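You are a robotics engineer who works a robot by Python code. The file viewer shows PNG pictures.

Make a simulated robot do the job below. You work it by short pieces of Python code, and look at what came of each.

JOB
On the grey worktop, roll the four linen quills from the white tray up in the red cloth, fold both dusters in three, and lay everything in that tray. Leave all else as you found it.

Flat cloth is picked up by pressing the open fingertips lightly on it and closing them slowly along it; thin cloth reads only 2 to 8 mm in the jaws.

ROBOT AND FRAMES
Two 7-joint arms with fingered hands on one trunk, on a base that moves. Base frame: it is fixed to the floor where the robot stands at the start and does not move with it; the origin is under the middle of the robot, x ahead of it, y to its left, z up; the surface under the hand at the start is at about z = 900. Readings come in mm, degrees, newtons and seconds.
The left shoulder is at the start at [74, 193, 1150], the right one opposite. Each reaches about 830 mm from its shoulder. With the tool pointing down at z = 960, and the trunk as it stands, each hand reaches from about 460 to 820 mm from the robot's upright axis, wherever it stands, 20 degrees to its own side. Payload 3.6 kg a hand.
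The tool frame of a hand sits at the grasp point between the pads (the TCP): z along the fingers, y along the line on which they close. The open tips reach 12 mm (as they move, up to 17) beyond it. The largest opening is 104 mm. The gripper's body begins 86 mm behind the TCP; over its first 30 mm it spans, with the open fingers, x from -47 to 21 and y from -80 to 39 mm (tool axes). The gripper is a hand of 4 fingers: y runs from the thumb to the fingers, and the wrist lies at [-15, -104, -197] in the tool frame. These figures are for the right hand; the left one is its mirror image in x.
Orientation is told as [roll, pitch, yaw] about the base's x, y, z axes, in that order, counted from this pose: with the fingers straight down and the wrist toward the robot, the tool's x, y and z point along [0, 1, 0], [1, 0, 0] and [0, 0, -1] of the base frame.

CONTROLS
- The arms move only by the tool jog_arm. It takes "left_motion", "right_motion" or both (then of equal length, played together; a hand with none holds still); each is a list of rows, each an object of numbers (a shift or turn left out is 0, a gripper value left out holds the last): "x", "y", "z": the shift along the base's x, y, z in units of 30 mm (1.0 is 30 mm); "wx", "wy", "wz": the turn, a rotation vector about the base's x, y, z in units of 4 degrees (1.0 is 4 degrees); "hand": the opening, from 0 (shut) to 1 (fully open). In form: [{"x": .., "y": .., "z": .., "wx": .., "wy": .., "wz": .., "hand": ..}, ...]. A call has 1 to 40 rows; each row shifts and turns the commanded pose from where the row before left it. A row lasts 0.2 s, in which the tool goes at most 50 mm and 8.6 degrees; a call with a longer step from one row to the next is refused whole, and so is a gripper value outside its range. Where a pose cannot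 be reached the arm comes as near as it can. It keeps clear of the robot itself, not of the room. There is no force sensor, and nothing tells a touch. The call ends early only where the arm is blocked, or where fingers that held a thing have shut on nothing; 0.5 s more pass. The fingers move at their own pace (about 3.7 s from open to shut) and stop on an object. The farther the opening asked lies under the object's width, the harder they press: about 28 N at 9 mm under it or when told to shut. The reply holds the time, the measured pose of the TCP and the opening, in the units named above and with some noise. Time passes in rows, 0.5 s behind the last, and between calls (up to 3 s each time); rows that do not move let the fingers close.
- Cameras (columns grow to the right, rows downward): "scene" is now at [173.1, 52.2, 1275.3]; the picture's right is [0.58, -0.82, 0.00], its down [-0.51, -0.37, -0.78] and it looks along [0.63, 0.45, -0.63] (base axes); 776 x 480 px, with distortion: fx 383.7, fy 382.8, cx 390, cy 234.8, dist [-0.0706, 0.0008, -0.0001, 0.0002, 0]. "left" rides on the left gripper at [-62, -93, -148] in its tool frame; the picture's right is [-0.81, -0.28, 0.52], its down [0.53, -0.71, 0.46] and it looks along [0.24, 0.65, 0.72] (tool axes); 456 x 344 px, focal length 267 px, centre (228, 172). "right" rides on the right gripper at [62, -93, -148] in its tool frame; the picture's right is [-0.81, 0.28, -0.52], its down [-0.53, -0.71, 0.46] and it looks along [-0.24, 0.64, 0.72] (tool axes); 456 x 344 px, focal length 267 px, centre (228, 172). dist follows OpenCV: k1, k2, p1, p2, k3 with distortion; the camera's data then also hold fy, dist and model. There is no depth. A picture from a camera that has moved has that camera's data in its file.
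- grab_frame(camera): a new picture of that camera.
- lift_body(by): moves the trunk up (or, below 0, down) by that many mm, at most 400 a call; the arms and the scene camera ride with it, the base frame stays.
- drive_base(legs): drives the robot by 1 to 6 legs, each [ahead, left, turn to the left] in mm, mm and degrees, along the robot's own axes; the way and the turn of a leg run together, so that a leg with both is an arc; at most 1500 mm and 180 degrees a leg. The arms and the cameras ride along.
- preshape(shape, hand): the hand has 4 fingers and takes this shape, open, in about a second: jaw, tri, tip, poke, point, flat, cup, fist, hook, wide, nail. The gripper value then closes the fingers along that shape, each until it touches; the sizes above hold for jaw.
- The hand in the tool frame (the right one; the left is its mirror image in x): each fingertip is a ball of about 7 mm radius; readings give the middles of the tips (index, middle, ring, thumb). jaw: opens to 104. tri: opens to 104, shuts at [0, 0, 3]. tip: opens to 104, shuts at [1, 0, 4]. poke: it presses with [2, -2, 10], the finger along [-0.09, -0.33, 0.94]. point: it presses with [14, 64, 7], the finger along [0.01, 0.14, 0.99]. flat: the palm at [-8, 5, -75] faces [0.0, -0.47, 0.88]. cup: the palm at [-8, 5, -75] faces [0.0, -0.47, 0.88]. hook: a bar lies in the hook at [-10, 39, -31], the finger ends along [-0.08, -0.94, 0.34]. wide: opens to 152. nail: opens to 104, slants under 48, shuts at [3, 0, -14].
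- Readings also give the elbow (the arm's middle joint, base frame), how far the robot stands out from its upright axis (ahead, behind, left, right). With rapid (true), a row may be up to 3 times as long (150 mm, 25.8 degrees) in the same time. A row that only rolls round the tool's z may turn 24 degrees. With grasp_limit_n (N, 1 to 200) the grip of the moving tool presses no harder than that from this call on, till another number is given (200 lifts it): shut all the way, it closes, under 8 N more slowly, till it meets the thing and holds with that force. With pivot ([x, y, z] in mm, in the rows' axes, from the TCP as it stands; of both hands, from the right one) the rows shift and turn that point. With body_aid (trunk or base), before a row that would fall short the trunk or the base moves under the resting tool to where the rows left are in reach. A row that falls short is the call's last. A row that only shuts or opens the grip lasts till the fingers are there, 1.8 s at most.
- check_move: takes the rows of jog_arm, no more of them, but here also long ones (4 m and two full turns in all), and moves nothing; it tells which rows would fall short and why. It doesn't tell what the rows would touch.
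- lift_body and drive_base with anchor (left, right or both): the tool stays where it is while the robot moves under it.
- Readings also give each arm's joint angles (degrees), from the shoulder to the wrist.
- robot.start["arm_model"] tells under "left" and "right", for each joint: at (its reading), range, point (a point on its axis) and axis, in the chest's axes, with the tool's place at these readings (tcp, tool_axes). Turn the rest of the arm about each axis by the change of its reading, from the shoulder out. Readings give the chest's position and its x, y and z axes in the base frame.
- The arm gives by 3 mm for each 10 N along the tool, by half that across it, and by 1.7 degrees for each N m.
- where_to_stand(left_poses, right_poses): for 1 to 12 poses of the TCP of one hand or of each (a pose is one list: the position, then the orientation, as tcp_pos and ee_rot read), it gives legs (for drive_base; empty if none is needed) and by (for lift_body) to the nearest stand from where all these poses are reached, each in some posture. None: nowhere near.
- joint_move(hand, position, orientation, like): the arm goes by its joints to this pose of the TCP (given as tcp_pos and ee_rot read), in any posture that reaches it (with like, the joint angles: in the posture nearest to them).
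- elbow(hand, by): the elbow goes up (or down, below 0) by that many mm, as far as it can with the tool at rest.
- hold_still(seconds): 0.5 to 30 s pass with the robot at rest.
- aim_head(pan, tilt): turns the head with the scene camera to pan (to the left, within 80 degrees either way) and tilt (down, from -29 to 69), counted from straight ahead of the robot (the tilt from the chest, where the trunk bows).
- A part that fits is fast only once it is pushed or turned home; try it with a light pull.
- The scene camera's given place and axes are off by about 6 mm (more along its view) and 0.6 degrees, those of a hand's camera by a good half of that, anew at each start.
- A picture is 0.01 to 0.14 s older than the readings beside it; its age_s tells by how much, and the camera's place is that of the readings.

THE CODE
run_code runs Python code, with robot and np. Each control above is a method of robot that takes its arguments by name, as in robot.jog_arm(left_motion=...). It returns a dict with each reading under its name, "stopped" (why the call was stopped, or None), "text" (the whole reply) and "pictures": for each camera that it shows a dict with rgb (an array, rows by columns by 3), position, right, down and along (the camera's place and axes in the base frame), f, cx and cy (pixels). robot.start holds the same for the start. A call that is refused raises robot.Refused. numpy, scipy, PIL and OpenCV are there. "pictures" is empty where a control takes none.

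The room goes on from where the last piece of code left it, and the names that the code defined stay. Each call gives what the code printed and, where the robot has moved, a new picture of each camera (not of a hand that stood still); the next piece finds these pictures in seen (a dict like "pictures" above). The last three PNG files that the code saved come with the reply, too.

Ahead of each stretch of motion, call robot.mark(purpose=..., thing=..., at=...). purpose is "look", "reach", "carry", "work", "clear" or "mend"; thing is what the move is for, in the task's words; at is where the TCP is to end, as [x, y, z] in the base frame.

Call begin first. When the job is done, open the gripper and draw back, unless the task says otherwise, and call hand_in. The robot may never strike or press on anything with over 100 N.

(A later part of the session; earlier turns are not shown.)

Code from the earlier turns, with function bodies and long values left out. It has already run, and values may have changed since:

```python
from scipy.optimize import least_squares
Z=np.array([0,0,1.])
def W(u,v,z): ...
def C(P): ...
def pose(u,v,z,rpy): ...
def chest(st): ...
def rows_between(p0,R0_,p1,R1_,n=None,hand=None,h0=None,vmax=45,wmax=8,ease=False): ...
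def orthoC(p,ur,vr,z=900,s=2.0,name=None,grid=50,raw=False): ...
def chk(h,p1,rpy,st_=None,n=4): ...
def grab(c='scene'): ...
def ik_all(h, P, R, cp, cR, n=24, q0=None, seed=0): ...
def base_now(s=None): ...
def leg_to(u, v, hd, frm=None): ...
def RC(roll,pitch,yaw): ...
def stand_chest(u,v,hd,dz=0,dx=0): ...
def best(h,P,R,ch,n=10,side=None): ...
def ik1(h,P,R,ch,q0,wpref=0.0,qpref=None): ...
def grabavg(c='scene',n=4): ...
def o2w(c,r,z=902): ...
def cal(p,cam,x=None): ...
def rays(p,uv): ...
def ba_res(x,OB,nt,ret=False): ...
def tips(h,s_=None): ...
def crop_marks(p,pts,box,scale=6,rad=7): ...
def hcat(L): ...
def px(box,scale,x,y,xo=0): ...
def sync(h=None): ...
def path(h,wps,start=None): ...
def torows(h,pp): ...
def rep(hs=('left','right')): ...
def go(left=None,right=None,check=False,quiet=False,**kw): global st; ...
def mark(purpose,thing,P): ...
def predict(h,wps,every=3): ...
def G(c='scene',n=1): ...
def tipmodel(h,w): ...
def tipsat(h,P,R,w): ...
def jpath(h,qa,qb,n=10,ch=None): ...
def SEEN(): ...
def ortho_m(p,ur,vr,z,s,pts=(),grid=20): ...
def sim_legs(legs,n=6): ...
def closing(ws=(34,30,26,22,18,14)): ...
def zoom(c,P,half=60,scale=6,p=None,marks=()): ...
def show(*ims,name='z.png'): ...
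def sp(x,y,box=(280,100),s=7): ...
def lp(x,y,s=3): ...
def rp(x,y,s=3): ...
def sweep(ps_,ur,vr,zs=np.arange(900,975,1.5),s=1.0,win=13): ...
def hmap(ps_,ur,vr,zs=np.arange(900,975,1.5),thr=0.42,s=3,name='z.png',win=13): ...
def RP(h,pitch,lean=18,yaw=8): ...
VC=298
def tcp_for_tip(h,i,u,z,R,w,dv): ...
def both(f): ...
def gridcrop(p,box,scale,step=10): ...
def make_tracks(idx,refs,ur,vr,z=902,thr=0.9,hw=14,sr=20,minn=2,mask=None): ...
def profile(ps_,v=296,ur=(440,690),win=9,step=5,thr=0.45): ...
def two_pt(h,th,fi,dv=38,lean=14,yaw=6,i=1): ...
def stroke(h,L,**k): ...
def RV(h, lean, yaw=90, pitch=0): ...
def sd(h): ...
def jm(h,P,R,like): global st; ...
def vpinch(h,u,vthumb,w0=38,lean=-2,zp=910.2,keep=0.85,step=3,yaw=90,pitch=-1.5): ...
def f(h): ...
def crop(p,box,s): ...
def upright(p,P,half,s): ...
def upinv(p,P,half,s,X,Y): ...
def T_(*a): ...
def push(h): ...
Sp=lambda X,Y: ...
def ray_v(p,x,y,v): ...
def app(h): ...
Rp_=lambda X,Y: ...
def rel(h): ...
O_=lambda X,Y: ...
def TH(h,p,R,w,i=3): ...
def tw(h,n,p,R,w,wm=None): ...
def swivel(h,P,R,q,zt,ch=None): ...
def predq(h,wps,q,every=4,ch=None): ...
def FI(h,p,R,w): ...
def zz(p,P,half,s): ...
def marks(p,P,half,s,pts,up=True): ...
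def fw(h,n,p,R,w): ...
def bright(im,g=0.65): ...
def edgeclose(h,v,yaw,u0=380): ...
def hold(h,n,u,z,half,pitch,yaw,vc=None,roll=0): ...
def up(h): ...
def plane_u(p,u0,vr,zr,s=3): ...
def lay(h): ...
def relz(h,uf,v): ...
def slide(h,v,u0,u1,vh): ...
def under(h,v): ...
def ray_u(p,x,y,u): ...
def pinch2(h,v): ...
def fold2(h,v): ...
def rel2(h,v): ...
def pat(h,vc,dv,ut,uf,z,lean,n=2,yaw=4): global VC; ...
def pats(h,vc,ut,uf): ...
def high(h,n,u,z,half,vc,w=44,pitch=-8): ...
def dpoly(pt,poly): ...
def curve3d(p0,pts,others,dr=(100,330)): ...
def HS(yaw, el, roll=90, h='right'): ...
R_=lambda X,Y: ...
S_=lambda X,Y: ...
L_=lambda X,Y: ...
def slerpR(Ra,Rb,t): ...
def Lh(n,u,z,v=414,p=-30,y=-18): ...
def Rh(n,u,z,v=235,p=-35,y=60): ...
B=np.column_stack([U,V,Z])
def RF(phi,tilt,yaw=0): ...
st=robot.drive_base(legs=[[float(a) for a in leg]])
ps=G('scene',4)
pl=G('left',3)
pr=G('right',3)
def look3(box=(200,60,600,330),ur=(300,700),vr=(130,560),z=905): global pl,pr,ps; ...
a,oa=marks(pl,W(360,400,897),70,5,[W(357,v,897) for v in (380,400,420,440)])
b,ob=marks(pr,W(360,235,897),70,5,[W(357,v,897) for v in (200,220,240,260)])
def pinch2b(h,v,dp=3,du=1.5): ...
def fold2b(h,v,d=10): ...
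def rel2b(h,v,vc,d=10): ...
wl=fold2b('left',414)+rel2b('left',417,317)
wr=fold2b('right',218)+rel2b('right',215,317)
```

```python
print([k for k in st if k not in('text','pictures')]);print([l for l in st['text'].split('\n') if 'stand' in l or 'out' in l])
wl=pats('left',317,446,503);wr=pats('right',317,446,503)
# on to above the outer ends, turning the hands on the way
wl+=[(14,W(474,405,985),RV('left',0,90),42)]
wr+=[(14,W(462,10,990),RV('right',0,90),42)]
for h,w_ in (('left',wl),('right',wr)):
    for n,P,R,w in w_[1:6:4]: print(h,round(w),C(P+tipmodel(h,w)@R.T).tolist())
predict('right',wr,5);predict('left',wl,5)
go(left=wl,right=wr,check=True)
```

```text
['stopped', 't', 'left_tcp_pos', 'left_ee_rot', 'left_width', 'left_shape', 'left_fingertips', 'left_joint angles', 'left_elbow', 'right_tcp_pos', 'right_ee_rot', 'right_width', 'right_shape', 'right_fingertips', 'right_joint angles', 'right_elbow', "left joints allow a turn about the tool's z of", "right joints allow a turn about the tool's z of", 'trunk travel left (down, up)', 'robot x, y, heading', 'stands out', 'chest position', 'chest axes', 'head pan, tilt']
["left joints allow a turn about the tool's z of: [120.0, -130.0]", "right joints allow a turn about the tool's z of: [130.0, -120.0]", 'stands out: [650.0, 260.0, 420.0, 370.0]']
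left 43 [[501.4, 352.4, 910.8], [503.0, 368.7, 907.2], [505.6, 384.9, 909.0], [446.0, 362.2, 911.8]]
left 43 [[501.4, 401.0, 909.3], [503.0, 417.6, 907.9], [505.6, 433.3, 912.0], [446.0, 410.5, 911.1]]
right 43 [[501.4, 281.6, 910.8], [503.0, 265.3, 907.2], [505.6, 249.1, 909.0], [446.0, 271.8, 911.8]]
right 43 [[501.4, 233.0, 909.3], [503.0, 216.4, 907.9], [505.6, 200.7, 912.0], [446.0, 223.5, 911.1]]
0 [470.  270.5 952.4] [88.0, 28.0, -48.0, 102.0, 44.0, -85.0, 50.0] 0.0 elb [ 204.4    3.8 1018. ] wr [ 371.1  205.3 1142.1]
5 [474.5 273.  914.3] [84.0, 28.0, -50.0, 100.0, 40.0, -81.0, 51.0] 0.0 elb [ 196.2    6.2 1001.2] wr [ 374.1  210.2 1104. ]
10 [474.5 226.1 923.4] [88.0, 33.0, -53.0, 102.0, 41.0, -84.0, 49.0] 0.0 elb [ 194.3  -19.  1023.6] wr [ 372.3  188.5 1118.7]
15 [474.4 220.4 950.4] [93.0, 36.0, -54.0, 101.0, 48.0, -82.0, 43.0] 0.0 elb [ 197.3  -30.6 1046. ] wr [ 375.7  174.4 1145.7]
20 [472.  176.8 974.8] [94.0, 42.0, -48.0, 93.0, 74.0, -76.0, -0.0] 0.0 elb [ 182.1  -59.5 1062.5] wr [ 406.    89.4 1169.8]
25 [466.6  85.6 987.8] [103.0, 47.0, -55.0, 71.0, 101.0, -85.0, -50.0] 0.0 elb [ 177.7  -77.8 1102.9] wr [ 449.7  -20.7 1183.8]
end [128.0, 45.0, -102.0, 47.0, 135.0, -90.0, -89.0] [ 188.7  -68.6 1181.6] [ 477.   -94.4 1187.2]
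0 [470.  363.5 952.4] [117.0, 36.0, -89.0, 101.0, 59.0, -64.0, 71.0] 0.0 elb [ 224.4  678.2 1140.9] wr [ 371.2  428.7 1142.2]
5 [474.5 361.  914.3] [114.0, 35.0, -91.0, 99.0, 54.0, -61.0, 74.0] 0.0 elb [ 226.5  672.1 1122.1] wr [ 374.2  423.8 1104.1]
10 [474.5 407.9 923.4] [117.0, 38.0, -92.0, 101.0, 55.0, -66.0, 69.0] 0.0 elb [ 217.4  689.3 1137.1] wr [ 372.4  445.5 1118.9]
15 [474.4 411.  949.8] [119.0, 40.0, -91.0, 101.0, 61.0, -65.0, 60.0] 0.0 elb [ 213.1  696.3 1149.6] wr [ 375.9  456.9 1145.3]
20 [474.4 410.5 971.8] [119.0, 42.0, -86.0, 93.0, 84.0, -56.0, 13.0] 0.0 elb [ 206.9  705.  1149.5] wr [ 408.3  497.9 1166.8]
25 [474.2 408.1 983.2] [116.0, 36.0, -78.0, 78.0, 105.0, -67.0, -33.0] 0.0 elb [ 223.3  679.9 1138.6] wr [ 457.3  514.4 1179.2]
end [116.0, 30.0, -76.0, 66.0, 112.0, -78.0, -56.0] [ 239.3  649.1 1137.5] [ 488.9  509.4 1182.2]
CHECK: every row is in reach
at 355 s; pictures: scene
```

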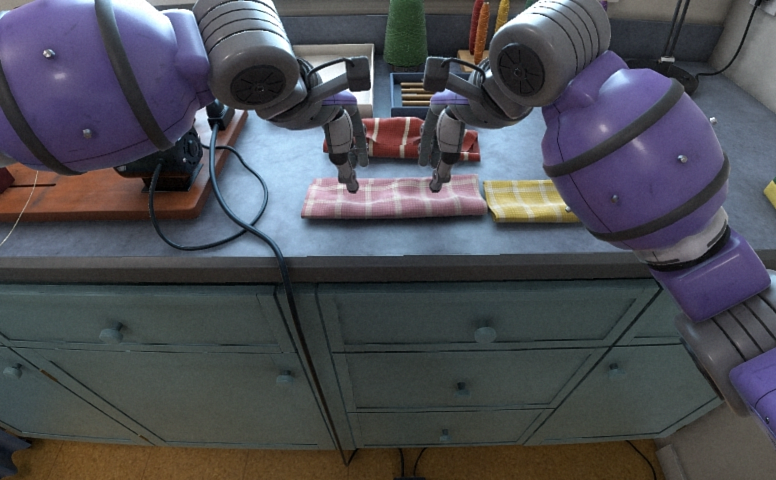

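```python
def two_pt(h,th,fi,dv=38,lean=14,yaw=6,i=1):
    def res(x):
        R=RP(h,x[2]-100,lean,yaw);T=tipmodel(h,x[3])@R.T@B
        return [x[0]+T[3,0]-th[0],x[1]+T[3,2]-th[1],x[0]+T[i,0]-fi[0],x[1]+T[i,2]-fi[1]]
    d=np.subtract(fi,th);x=least_squares(res,[(th[0]+fi[0])/2,(th[1]+fi[1])/2,100-np.degrees(np.arctan2(d[1],d[0])),np.hypot(*d)-14]).x
    return W(x[0],VC+(dv if h=='left' else -dv),x[1]),RP(h,x[2]-100,lean,yaw),x[3]
wl=pats('left',317,445,503);wr=pats('right',317,445,503)
for h,w_ in (('left',wl),('right',wr)):
    for n,P,R,w in w_[1:6:4]: print(h,round(w),C(P+tipmodel(h,w)@R.T).tolist())
mark('work','pink duster',W(474,317,912))
go(left=wl,right=wr)
look3(box=(250,100,720,300),ur=(380,680),vr=(-90,470),z=910)
```

```text
left 44 [[501.2, 352.4, 913.0], [503.0, 368.6, 909.5], [505.5, 384.8, 911.5], [445.0, 362.2, 909.5]]
left 44 [[501.3, 400.9, 910.8], [503.0, 417.5, 909.5], [505.4, 433.3, 913.7], [445.0, 410.5, 909.5]]
right 44 [[501.2, 281.6, 913.0], [503.0, 265.4, 909.5], [505.5, 249.2, 911.5], [445.0, 271.8, 909.5]]
right 44 [[501.3, 233.1, 910.8], [503.0, 216.5, 909.5], [505.4, 200.7, 913.7], [445.0, 223.5, 909.5]]
left tcp [474.  411.6 943.6] rpy [-3.9 -3.1 -4. ] w 41.9 err [ 0.3  0.6 -0.5] elbow [ 212.7  696.2 1145. ] q [118.0, 40.0, -92.0, 104.0, 53.0, -67.0, 70.0]
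   tips [[503.1, 403.8, 941.5], [503.8, 420.0, 940.1], [505.0, 437.1, 943.4], [444.0, 413.2, 939.4]]
right tcp [473.9 222.8 943.6] rpy [ 3.9 -3.1  4.1] w 42.6 err [ 0.2 -0.2 -0.5] elbow [187.5   5.3 990. ] q [80.0, 28.0, -39.0, 105.0, 33.0, -91.0, 41.0]
   tips [[502.8, 230.7, 941.2], [504.1, 213.4, 940.5], [505.0, 197.3, 942.9], [444.7, 221.1, 939.1]]
t 358.0 chest z 1161.3 stopped None
at 358 s; pictures: scene, right, left, s.png, h.png, o.png
```

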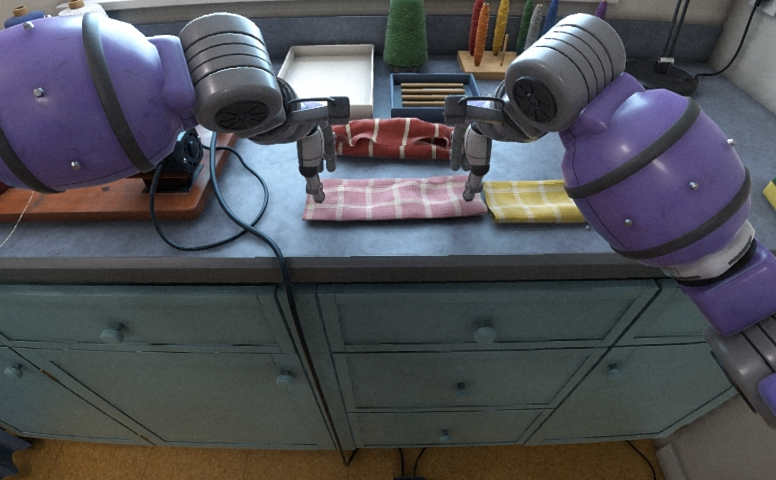

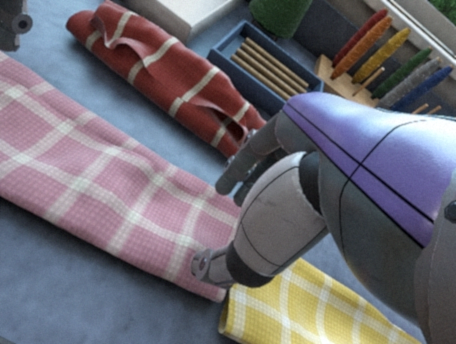

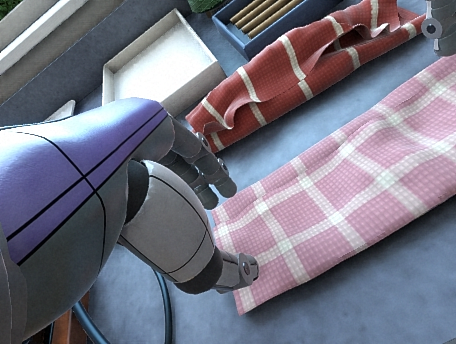

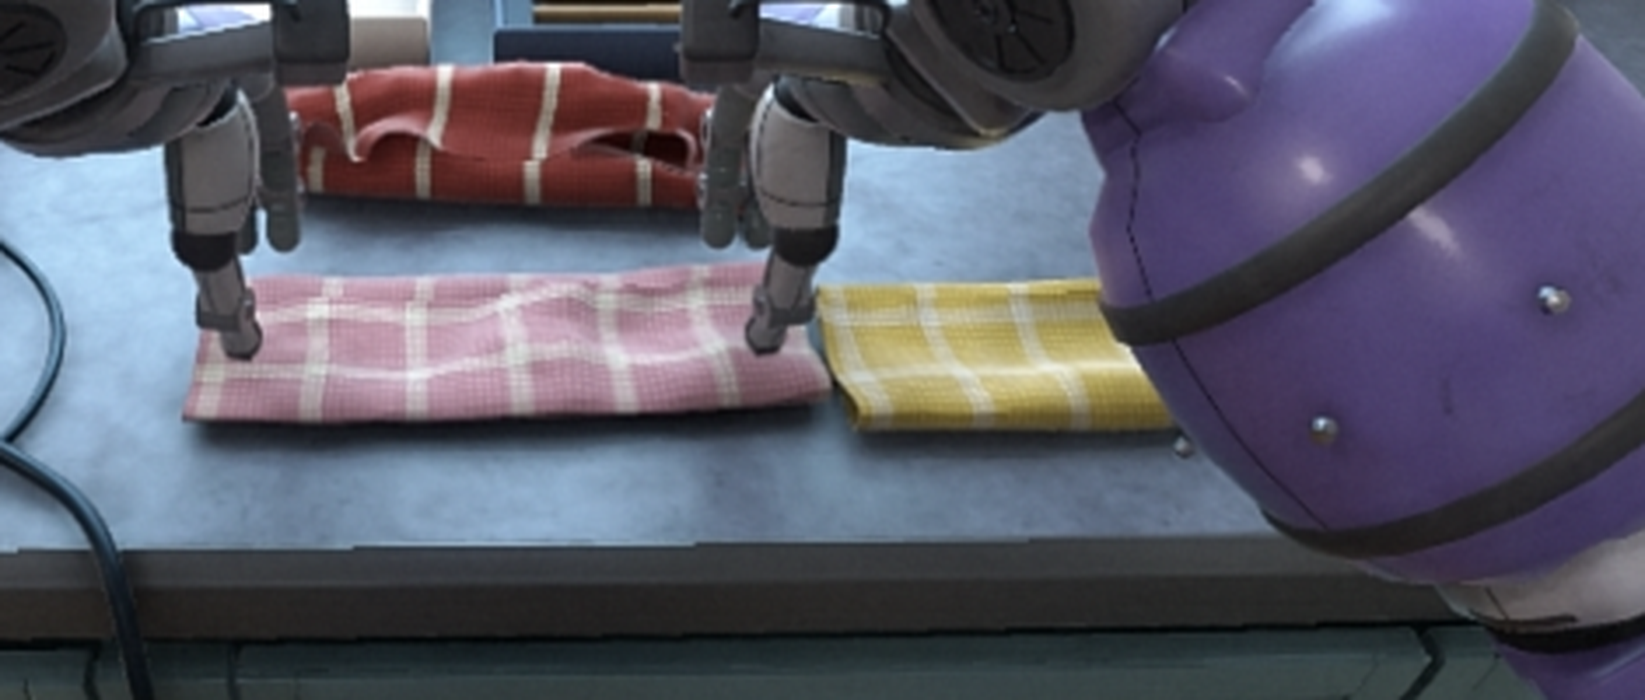

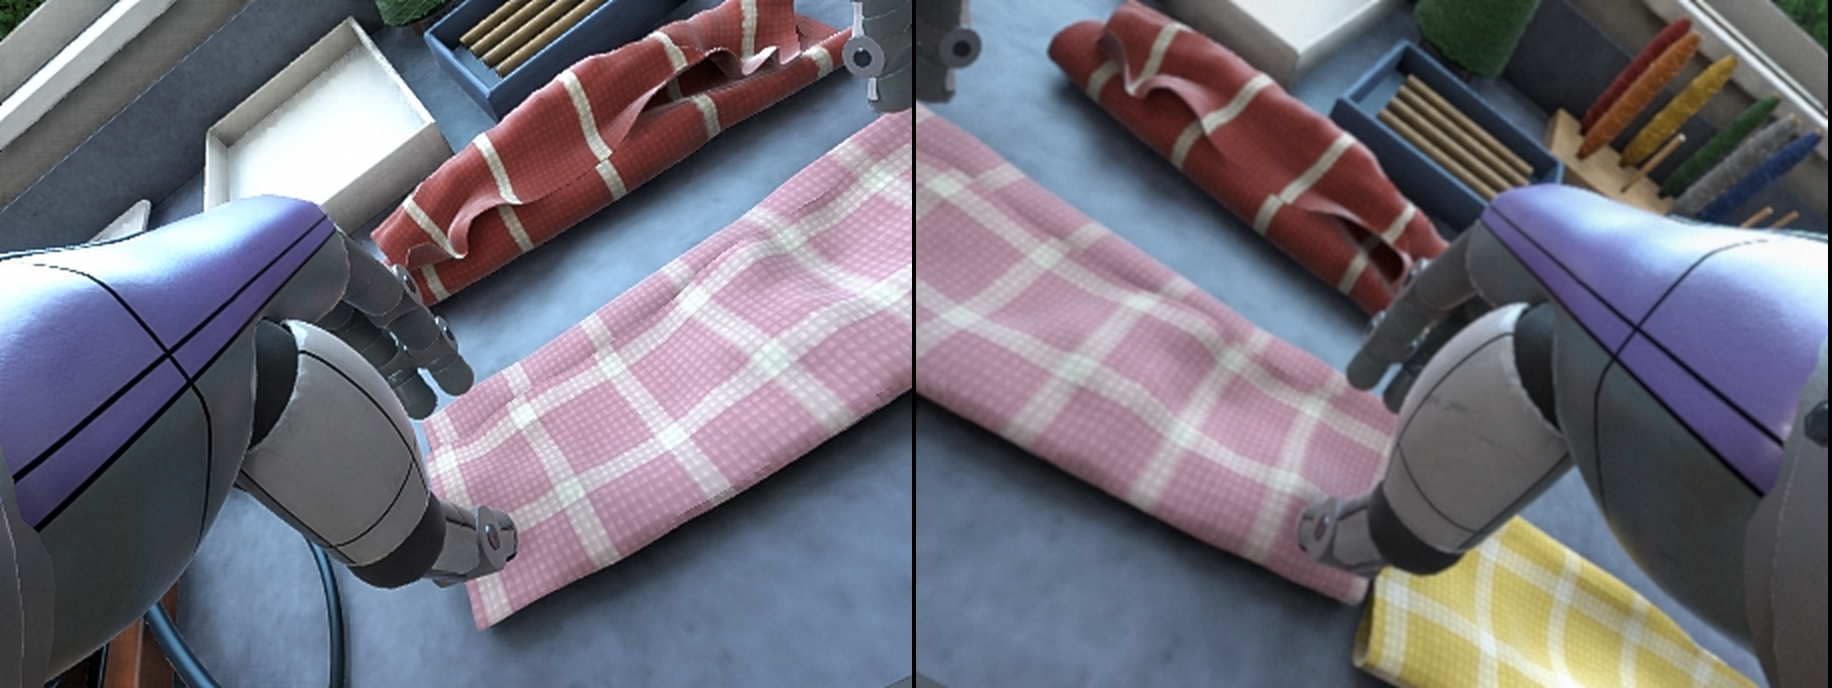

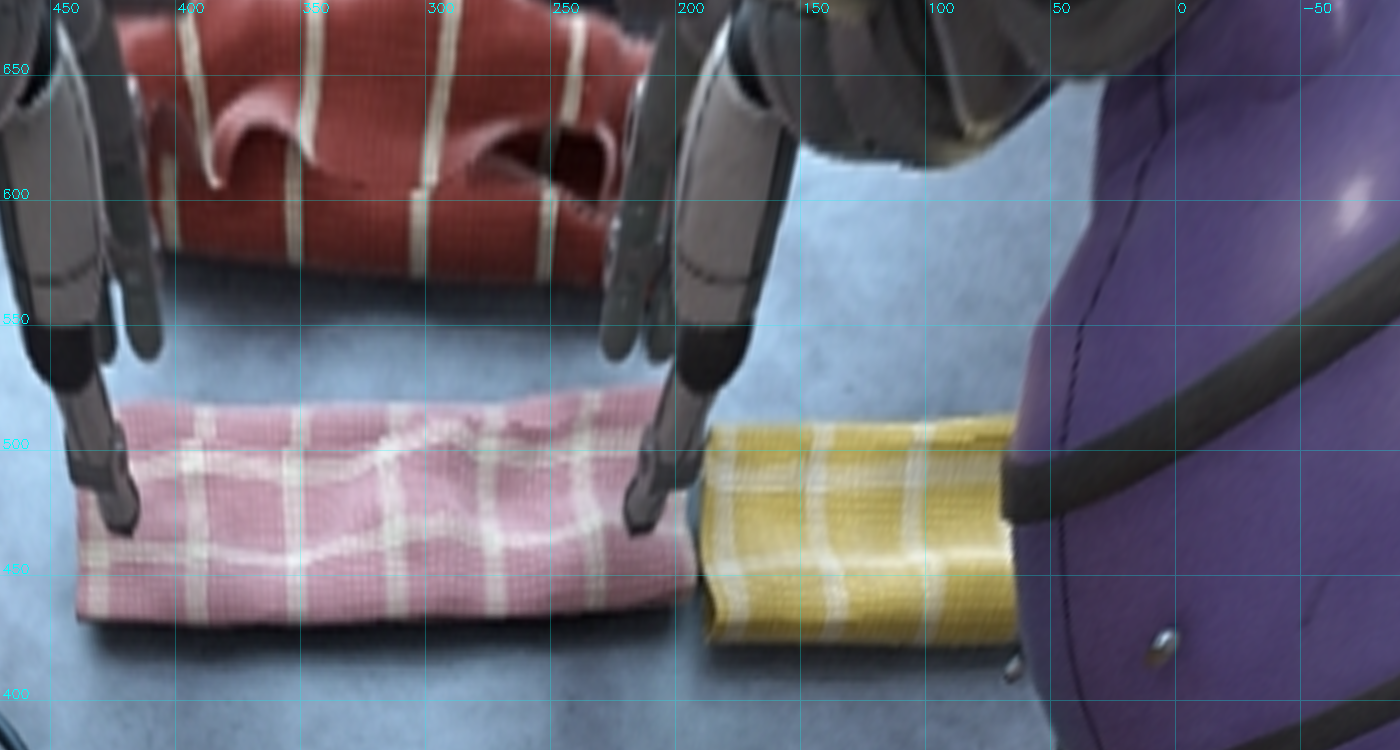

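```python
wl=[(7,W(473,404,968),RV('left',-1,47,-1.5),40),(7,W(471,402,950),RV('left',-2,90,-1.5),40)]
wr=[(7,W(468,100,975),RV('right',-1,47,-1.5),40),(7,W(465,-12,950),RV('right',-2,90,-1.5),40)]
predict('right',wr,4)
mark('reach','dusters',W(471,402,950))
go(left=wl,right=wr)
look3(box=(250,100,720,300),ur=(380,680),vr=(-90,470),z=910)
```

```text
0 [472.7 204.8 952. ] [85.0, 35.0, -44.0, 105.0, 43.0, -85.0, 37.0] 0.0 elb [ 183.   -27.6 1015.7] wr [ 364.6  158.8 1142.4]
4 [469.3 134.  972.3] [86.0, 44.0, -37.0, 96.0, 68.0, -80.0, 0.0] 0.0 elb [ 161.3  -69.4 1038.9] wr [ 389.9   54.9 1165.9]
8 [466.9  66.9 973.1] [92.0, 47.0, -39.0, 77.0, 89.0, -85.0, -39.0] 0.0 elb [ 161.3  -82.4 1066.5] wr [ 428.1  -35.2 1168.3]
12 [465.3   3.3 956.9] [123.0, 46.0, -98.0, 45.0, 134.0, -86.0, -87.0] 0.0 elb [ 187.6  -71.5 1161. ] wr [ 474.7 -107.3 1151.1]
end [121.0, 40.0, -100.0, 32.0, 136.0, -95.0, -98.0] [ 207.3  -46.8 1155.8] [ 486.7 -121.5 1143.8]
left tcp [471.7 403.1 949.3] rpy [ -1.9  -1.4 -89.9] w 39.9 err [ 0.7  1.1 -0.7] elbow [ 238.1  648.5 1126. ] q [114.0, 30.0, -80.0, 64.0, 116.0, -74.0, -59.0]
   tips [[465.4, 376.0, 946.1], [482.9, 375.9, 945.7], [499.3, 376.3, 948.5], [472.3, 430.0, 946.0]]
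right tcp [465.9 -12.2 949.4] rpy [ 1.7 -1.3 90. ] w 39.9 err [ 0.9 -0.2 -0.6] elbow [ 213.7  -32.4 1106. ] q [105.0, 35.0, -35.0, 32.0, 83.0, -109.0, -93.0]
   tips [[459.7, 14.6, 945.5], [476.9, 15.9, 944.7], [493.6, 15.5, 949.2], [466.3, -39.5, 945.6]]
t 361.7 chest z 1160.0 stopped None
at 362 s; pictures: scene, right, left, s.png, h.png, o.png
```

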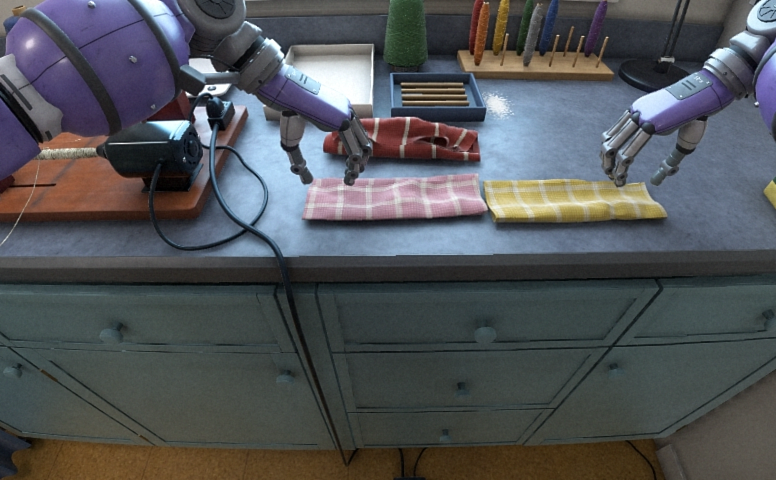

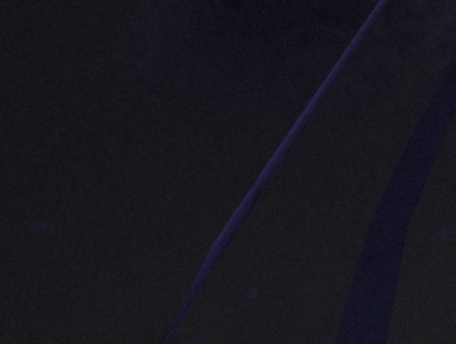

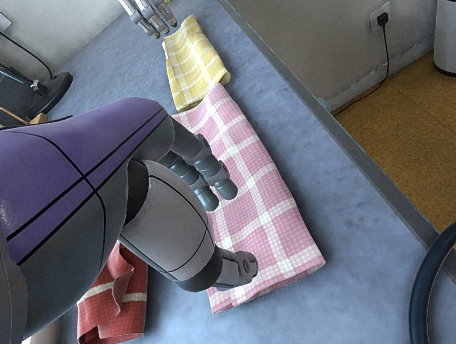

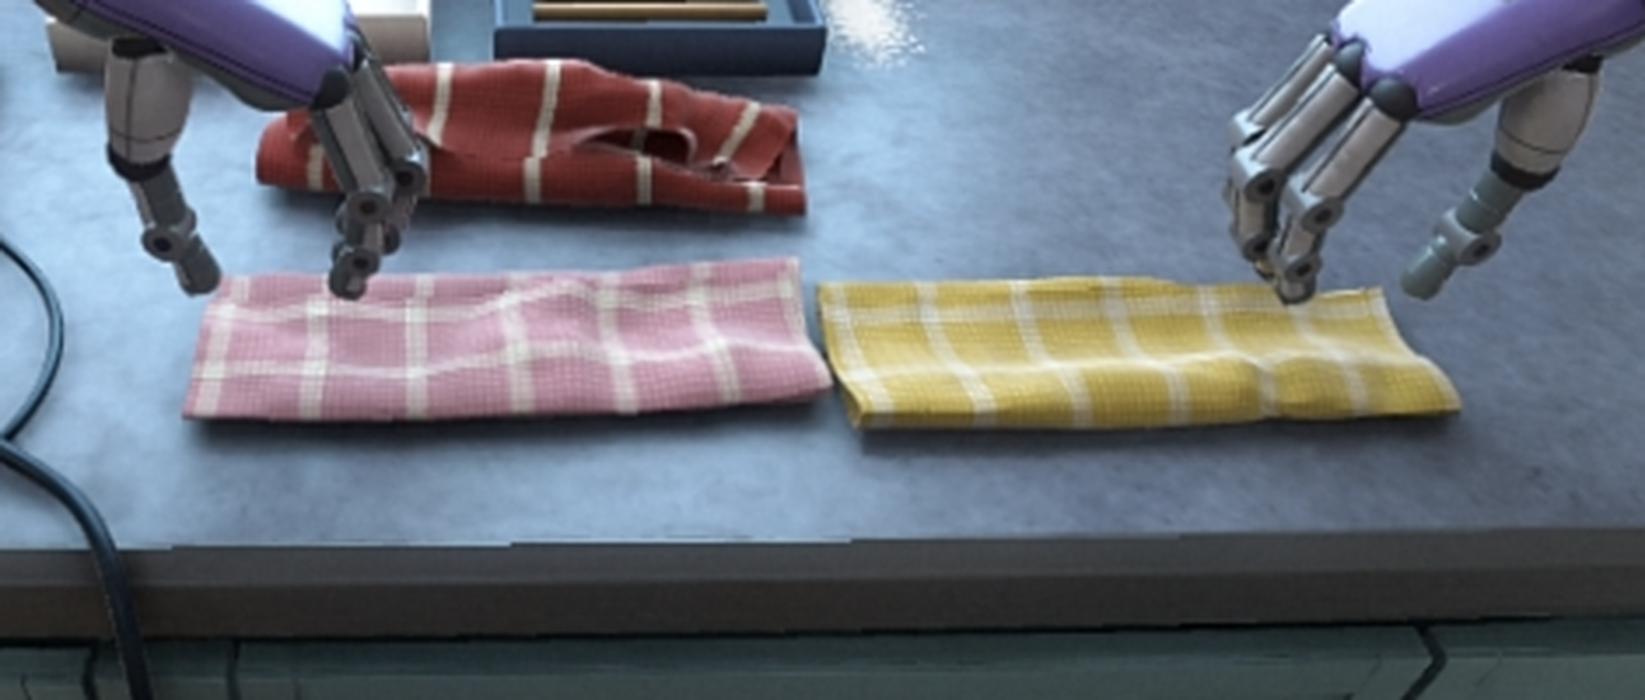

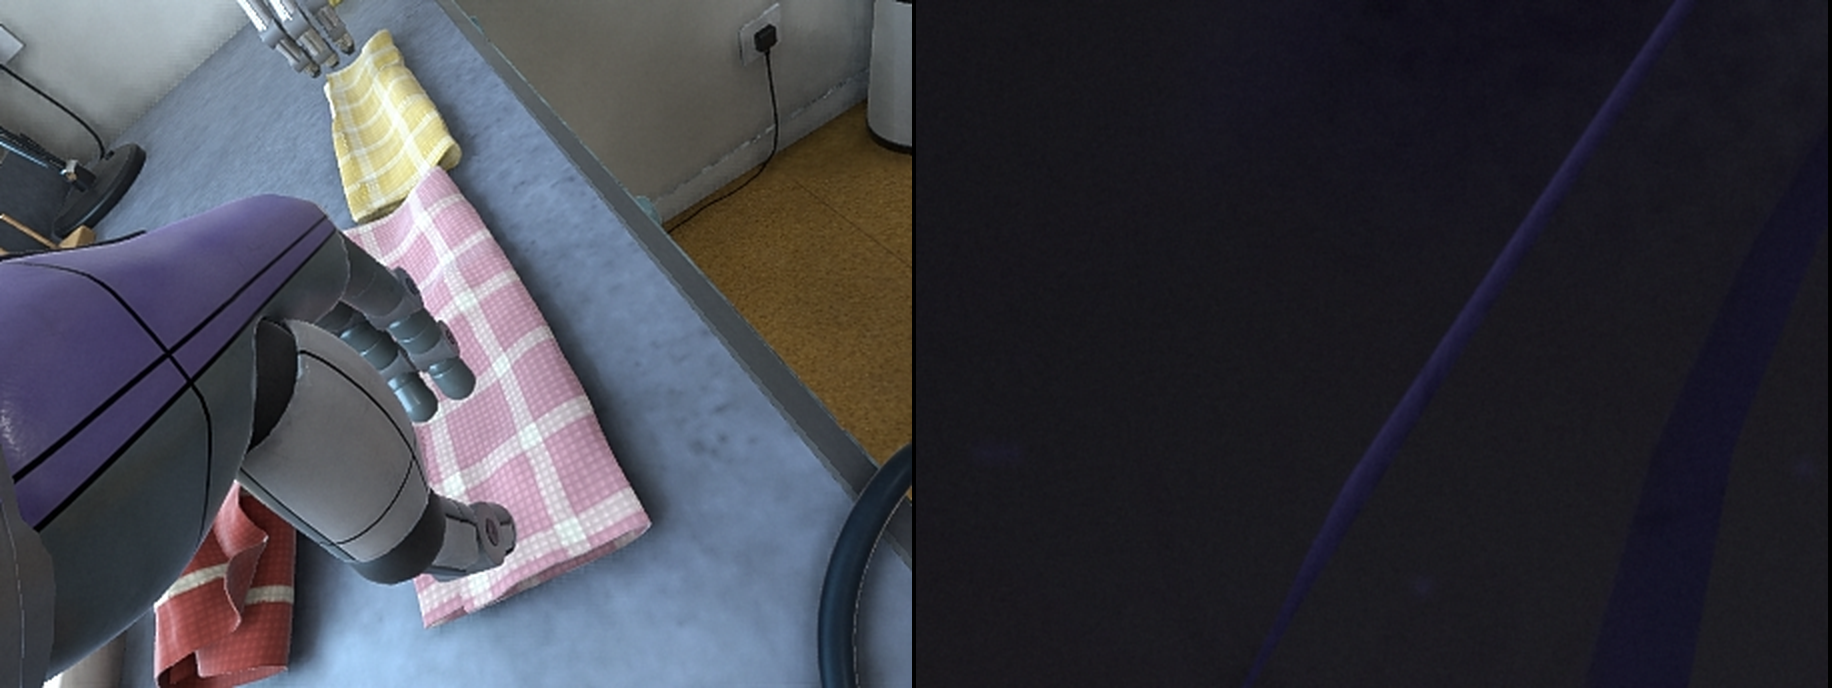

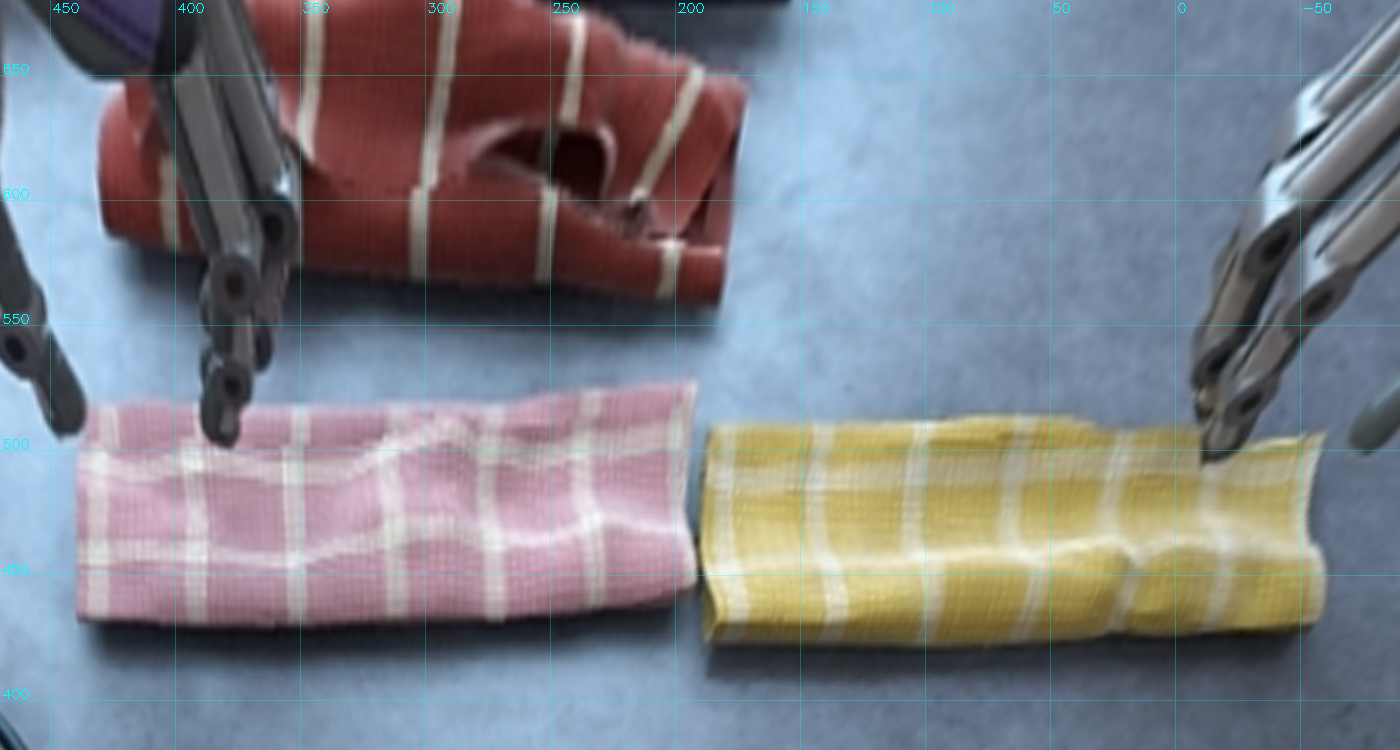

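```python
mark('reach','dusters',W(464,-15,913))
st=robot.elbow(hand='right',by=70);rep(['right'])
al,cl=vpinch('left',472,429,w0=40,zp=913,yaw=88.5);ar,cr=vpinch('right',464,-42,w0=40,zp=913)
al=[(2,al[0][1]+Z*5,al[0][2],40),al[1]];ar=[(2,ar[0][1]+Z*5,ar[0][2],40),ar[1]]
for h,w_ in (('left',al+cl),('right',ar+cr)):
    for n,P,R,w in (w_[1],w_[-2]): print(h,round(w),C(P),C(P+tipmodel(h,w)@R.T).tolist())
go(left=al+[(1,None,None,40)],right=ar+[(1,None,None,40)])
look3(box=(250,100,720,300),ur=(380,680),vr=(-90,470),z=910)
```

```text
right tcp [466.4 -11.9 949.9] rpy [ 1.7 -1.3 90. ] w 39.9 err [ 1.4  0.1 -0.1] elbow [ 211.  -41. 1174.] q [128.0, 38.0, -125.0, 32.0, 156.0, -91.0, -103.0]
   tips [[460.2, 14.9, 946.0], [477.3, 16.2, 945.2], [494.1, 15.8, 949.7], [466.8, -39.2, 946.1]]
t 364.1 chest z 1160.8 stopped None
left 40 [472.7 402.  913. ] [[467.5, 375.6, 909.1], [484.2, 375.7, 908.4], [500.0, 374.7, 913.0], [471.6, 429.1, 909.7]]
left 0 [473.1 387.6 913.5] [[467.2, 380.3, 909.9], [484.2, 380.8, 909.3], [500.3, 380.3, 912.8], [472.8, 395.5, 910.3]]
right 40 [464. -15. 913.] [[458.1, 11.3, 909.1], [474.8, 11.7, 908.4], [490.6, 13.0, 913.0], [463.6, -42.1, 909.7]]
right 0 [464.   -0.6 913.5] [[457.9, 6.6, 909.9], [474.9, 6.6, 909.3], [491.0, 7.4, 912.8], [463.9, -8.5, 910.3]]
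left tcp [473.9 403.2 914.7] rpy [ -1.8  -1.3 -88.3] w 39.9 err [1.2 1.1 1.7] elbow [ 236.9  647.7 1109. ] q [110.0, 30.0, -80.0, 64.0, 114.0, -71.0, -60.0]
   tips [[468.4, 375.9, 911.4], [485.9, 376.3, 911.1], [502.3, 377.2, 913.9], [473.9, 430.1, 911.5]]
right tcp [464.5 -15.  914.8] rpy [ 1.6 -1.1 89.9] w 39.9 err [ 0.4 -0.   1.8] elbow [ 211.  -41. 1150.] q [122.0, 39.0, -116.0, 30.0, 150.0, -90.0, -104.0]
   tips [[458.3, 11.8, 910.8], [475.5, 13.1, 910.0], [492.2, 12.7, 914.6], [464.8, -42.3, 911.1]]
t 365.5 chest z 1160.8 stopped None
at 365 s; pictures: scene, right, left, s.png, h.png, o.png
```

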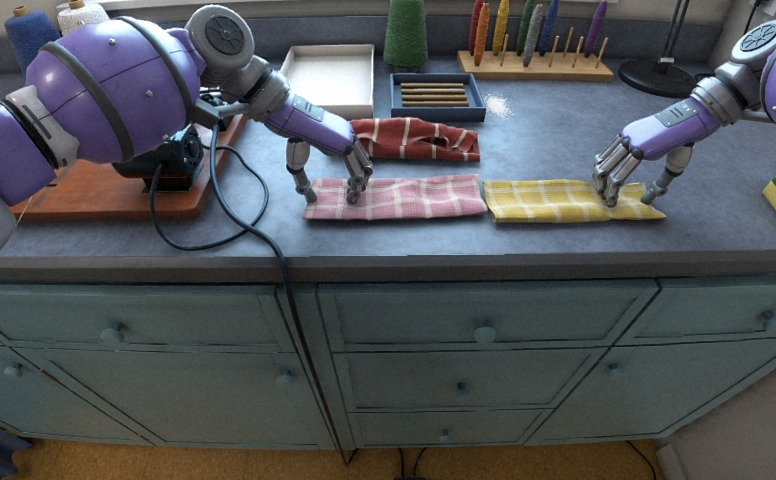

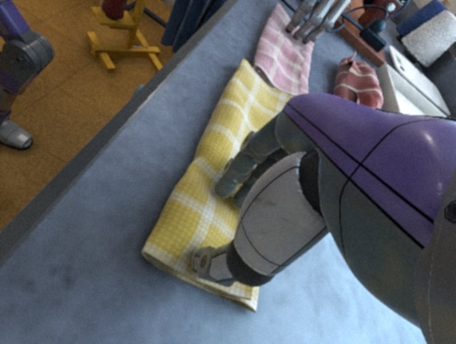

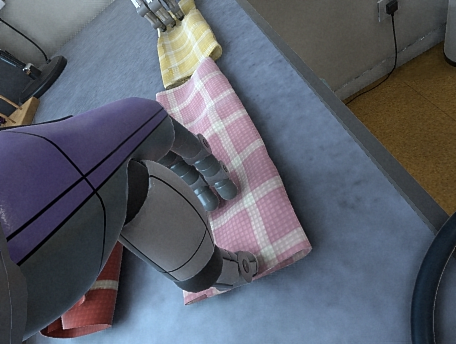

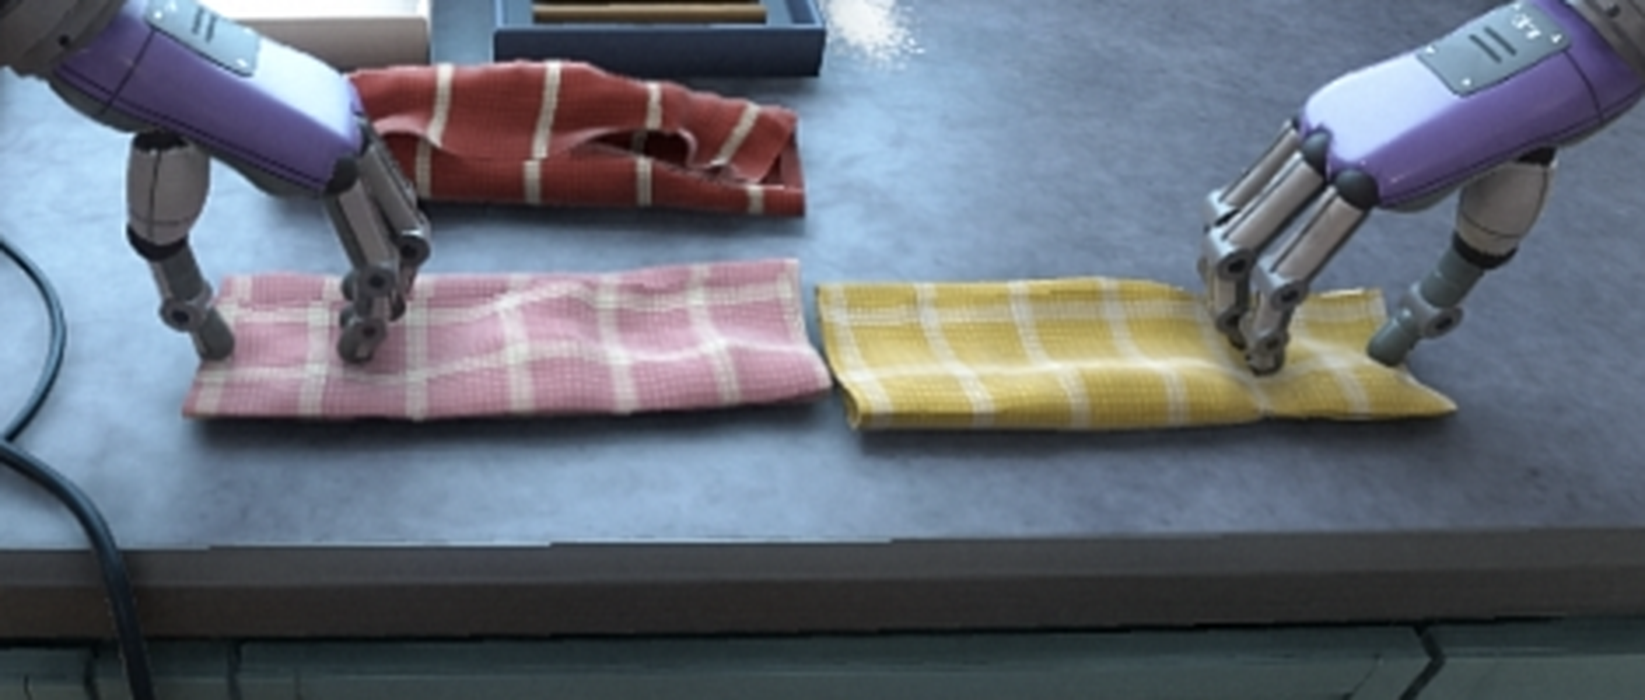

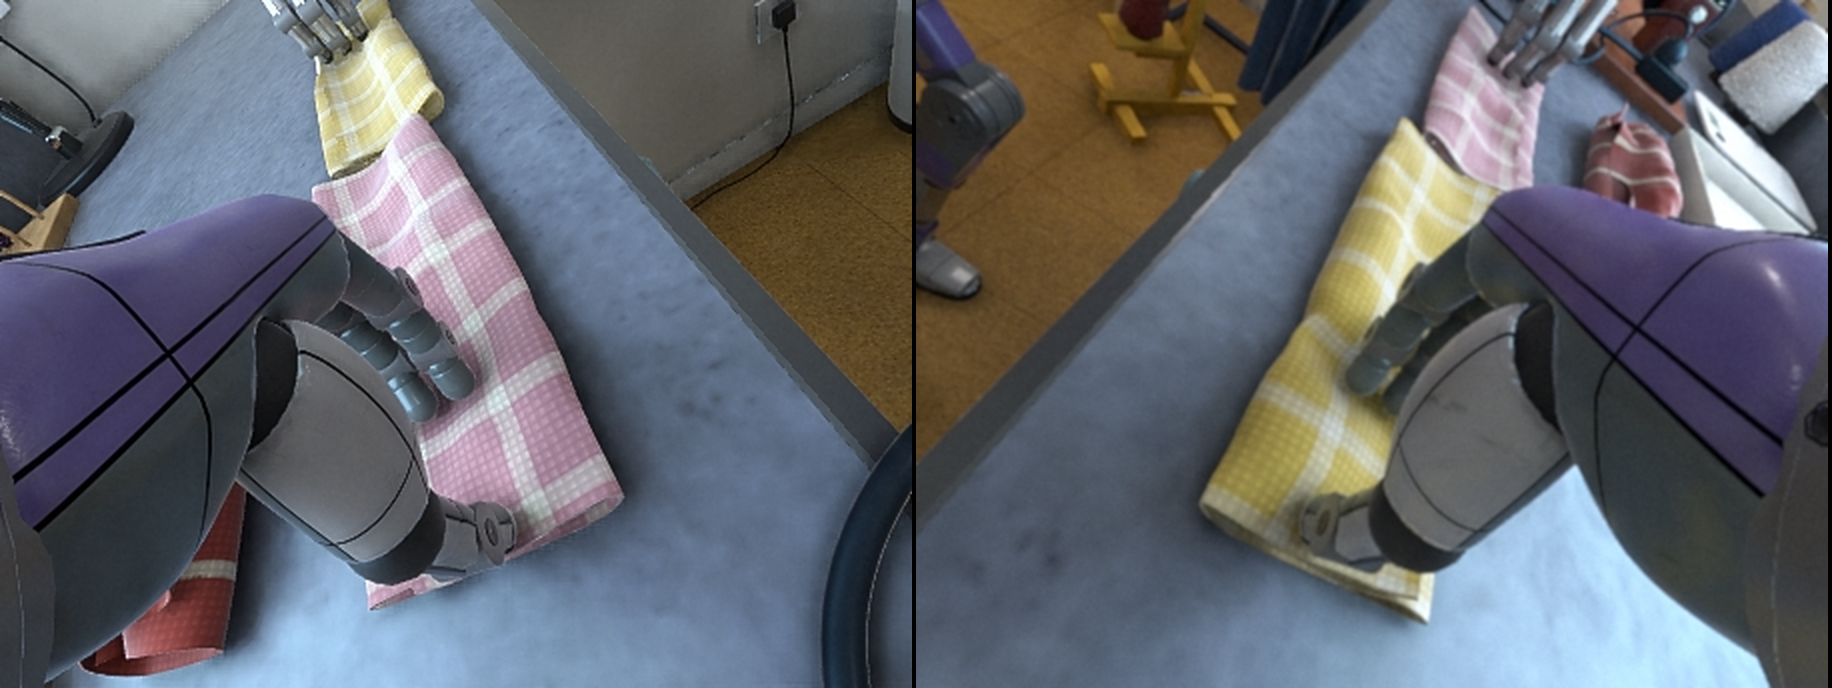

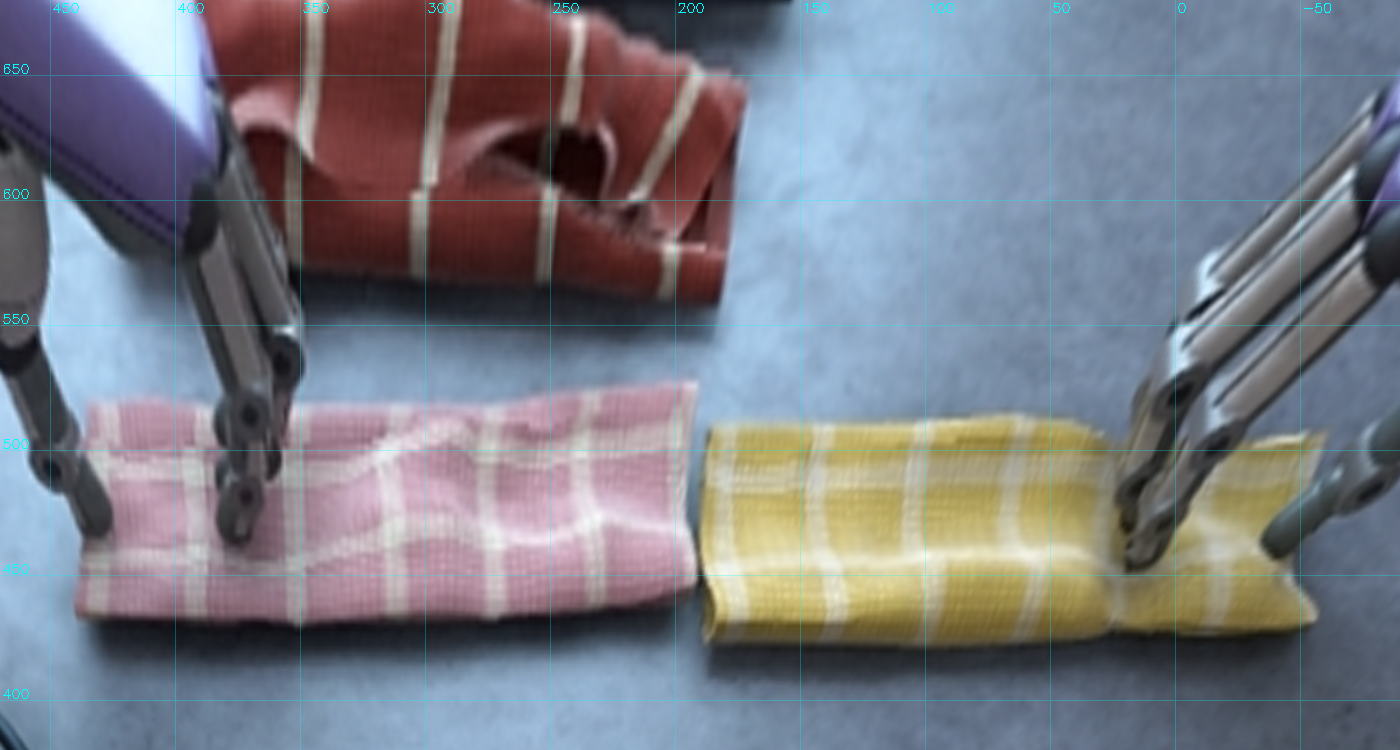

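```python
wl=cl+[(3,W(473,383,948),None,0)];wr=cr+[(3,W(464,4,948),None,0)]
mark('reach','dusters',W(473,383,948))
go(left=wl,right=wr,grasp_limit_n=15)
look3(box=(250,100,720,300),ur=(380,680),vr=(-90,470),z=910)
```

```text
left tcp [473.5 384.  946.8] rpy [ -2.   -1.3 -88.4] w 7.9 err [ 0.5  1.  -1.2] elbow [ 242.5  639.5 1126. ] q [114.0, 28.0, -81.0, 64.0, 115.0, -72.0, -56.0]
   tips [[468.0, 375.6, 944.0], [485.1, 374.5, 943.3], [501.4, 380.1, 945.2], [472.2, 391.2, 945.6]]
right tcp [464.5   3.9 947.2] rpy [ 2.2 -1.5 89.9] w 7.3 err [ 0.5 -0.1 -0.8] elbow [ 202.7  -52.6 1161. ] q [124.0, 42.0, -106.0, 38.0, 140.0, -90.0, -96.0]
   tips [[458.9, 13.5, 943.7], [475.3, 12.7, 944.3], [492.9, 10.0, 944.9], [463.2, -1.9, 946.1]]
t 369.0 chest z 1160.5 stopped None
at 369 s; pictures: scene, right, left, s.png, h.png, o.png
```

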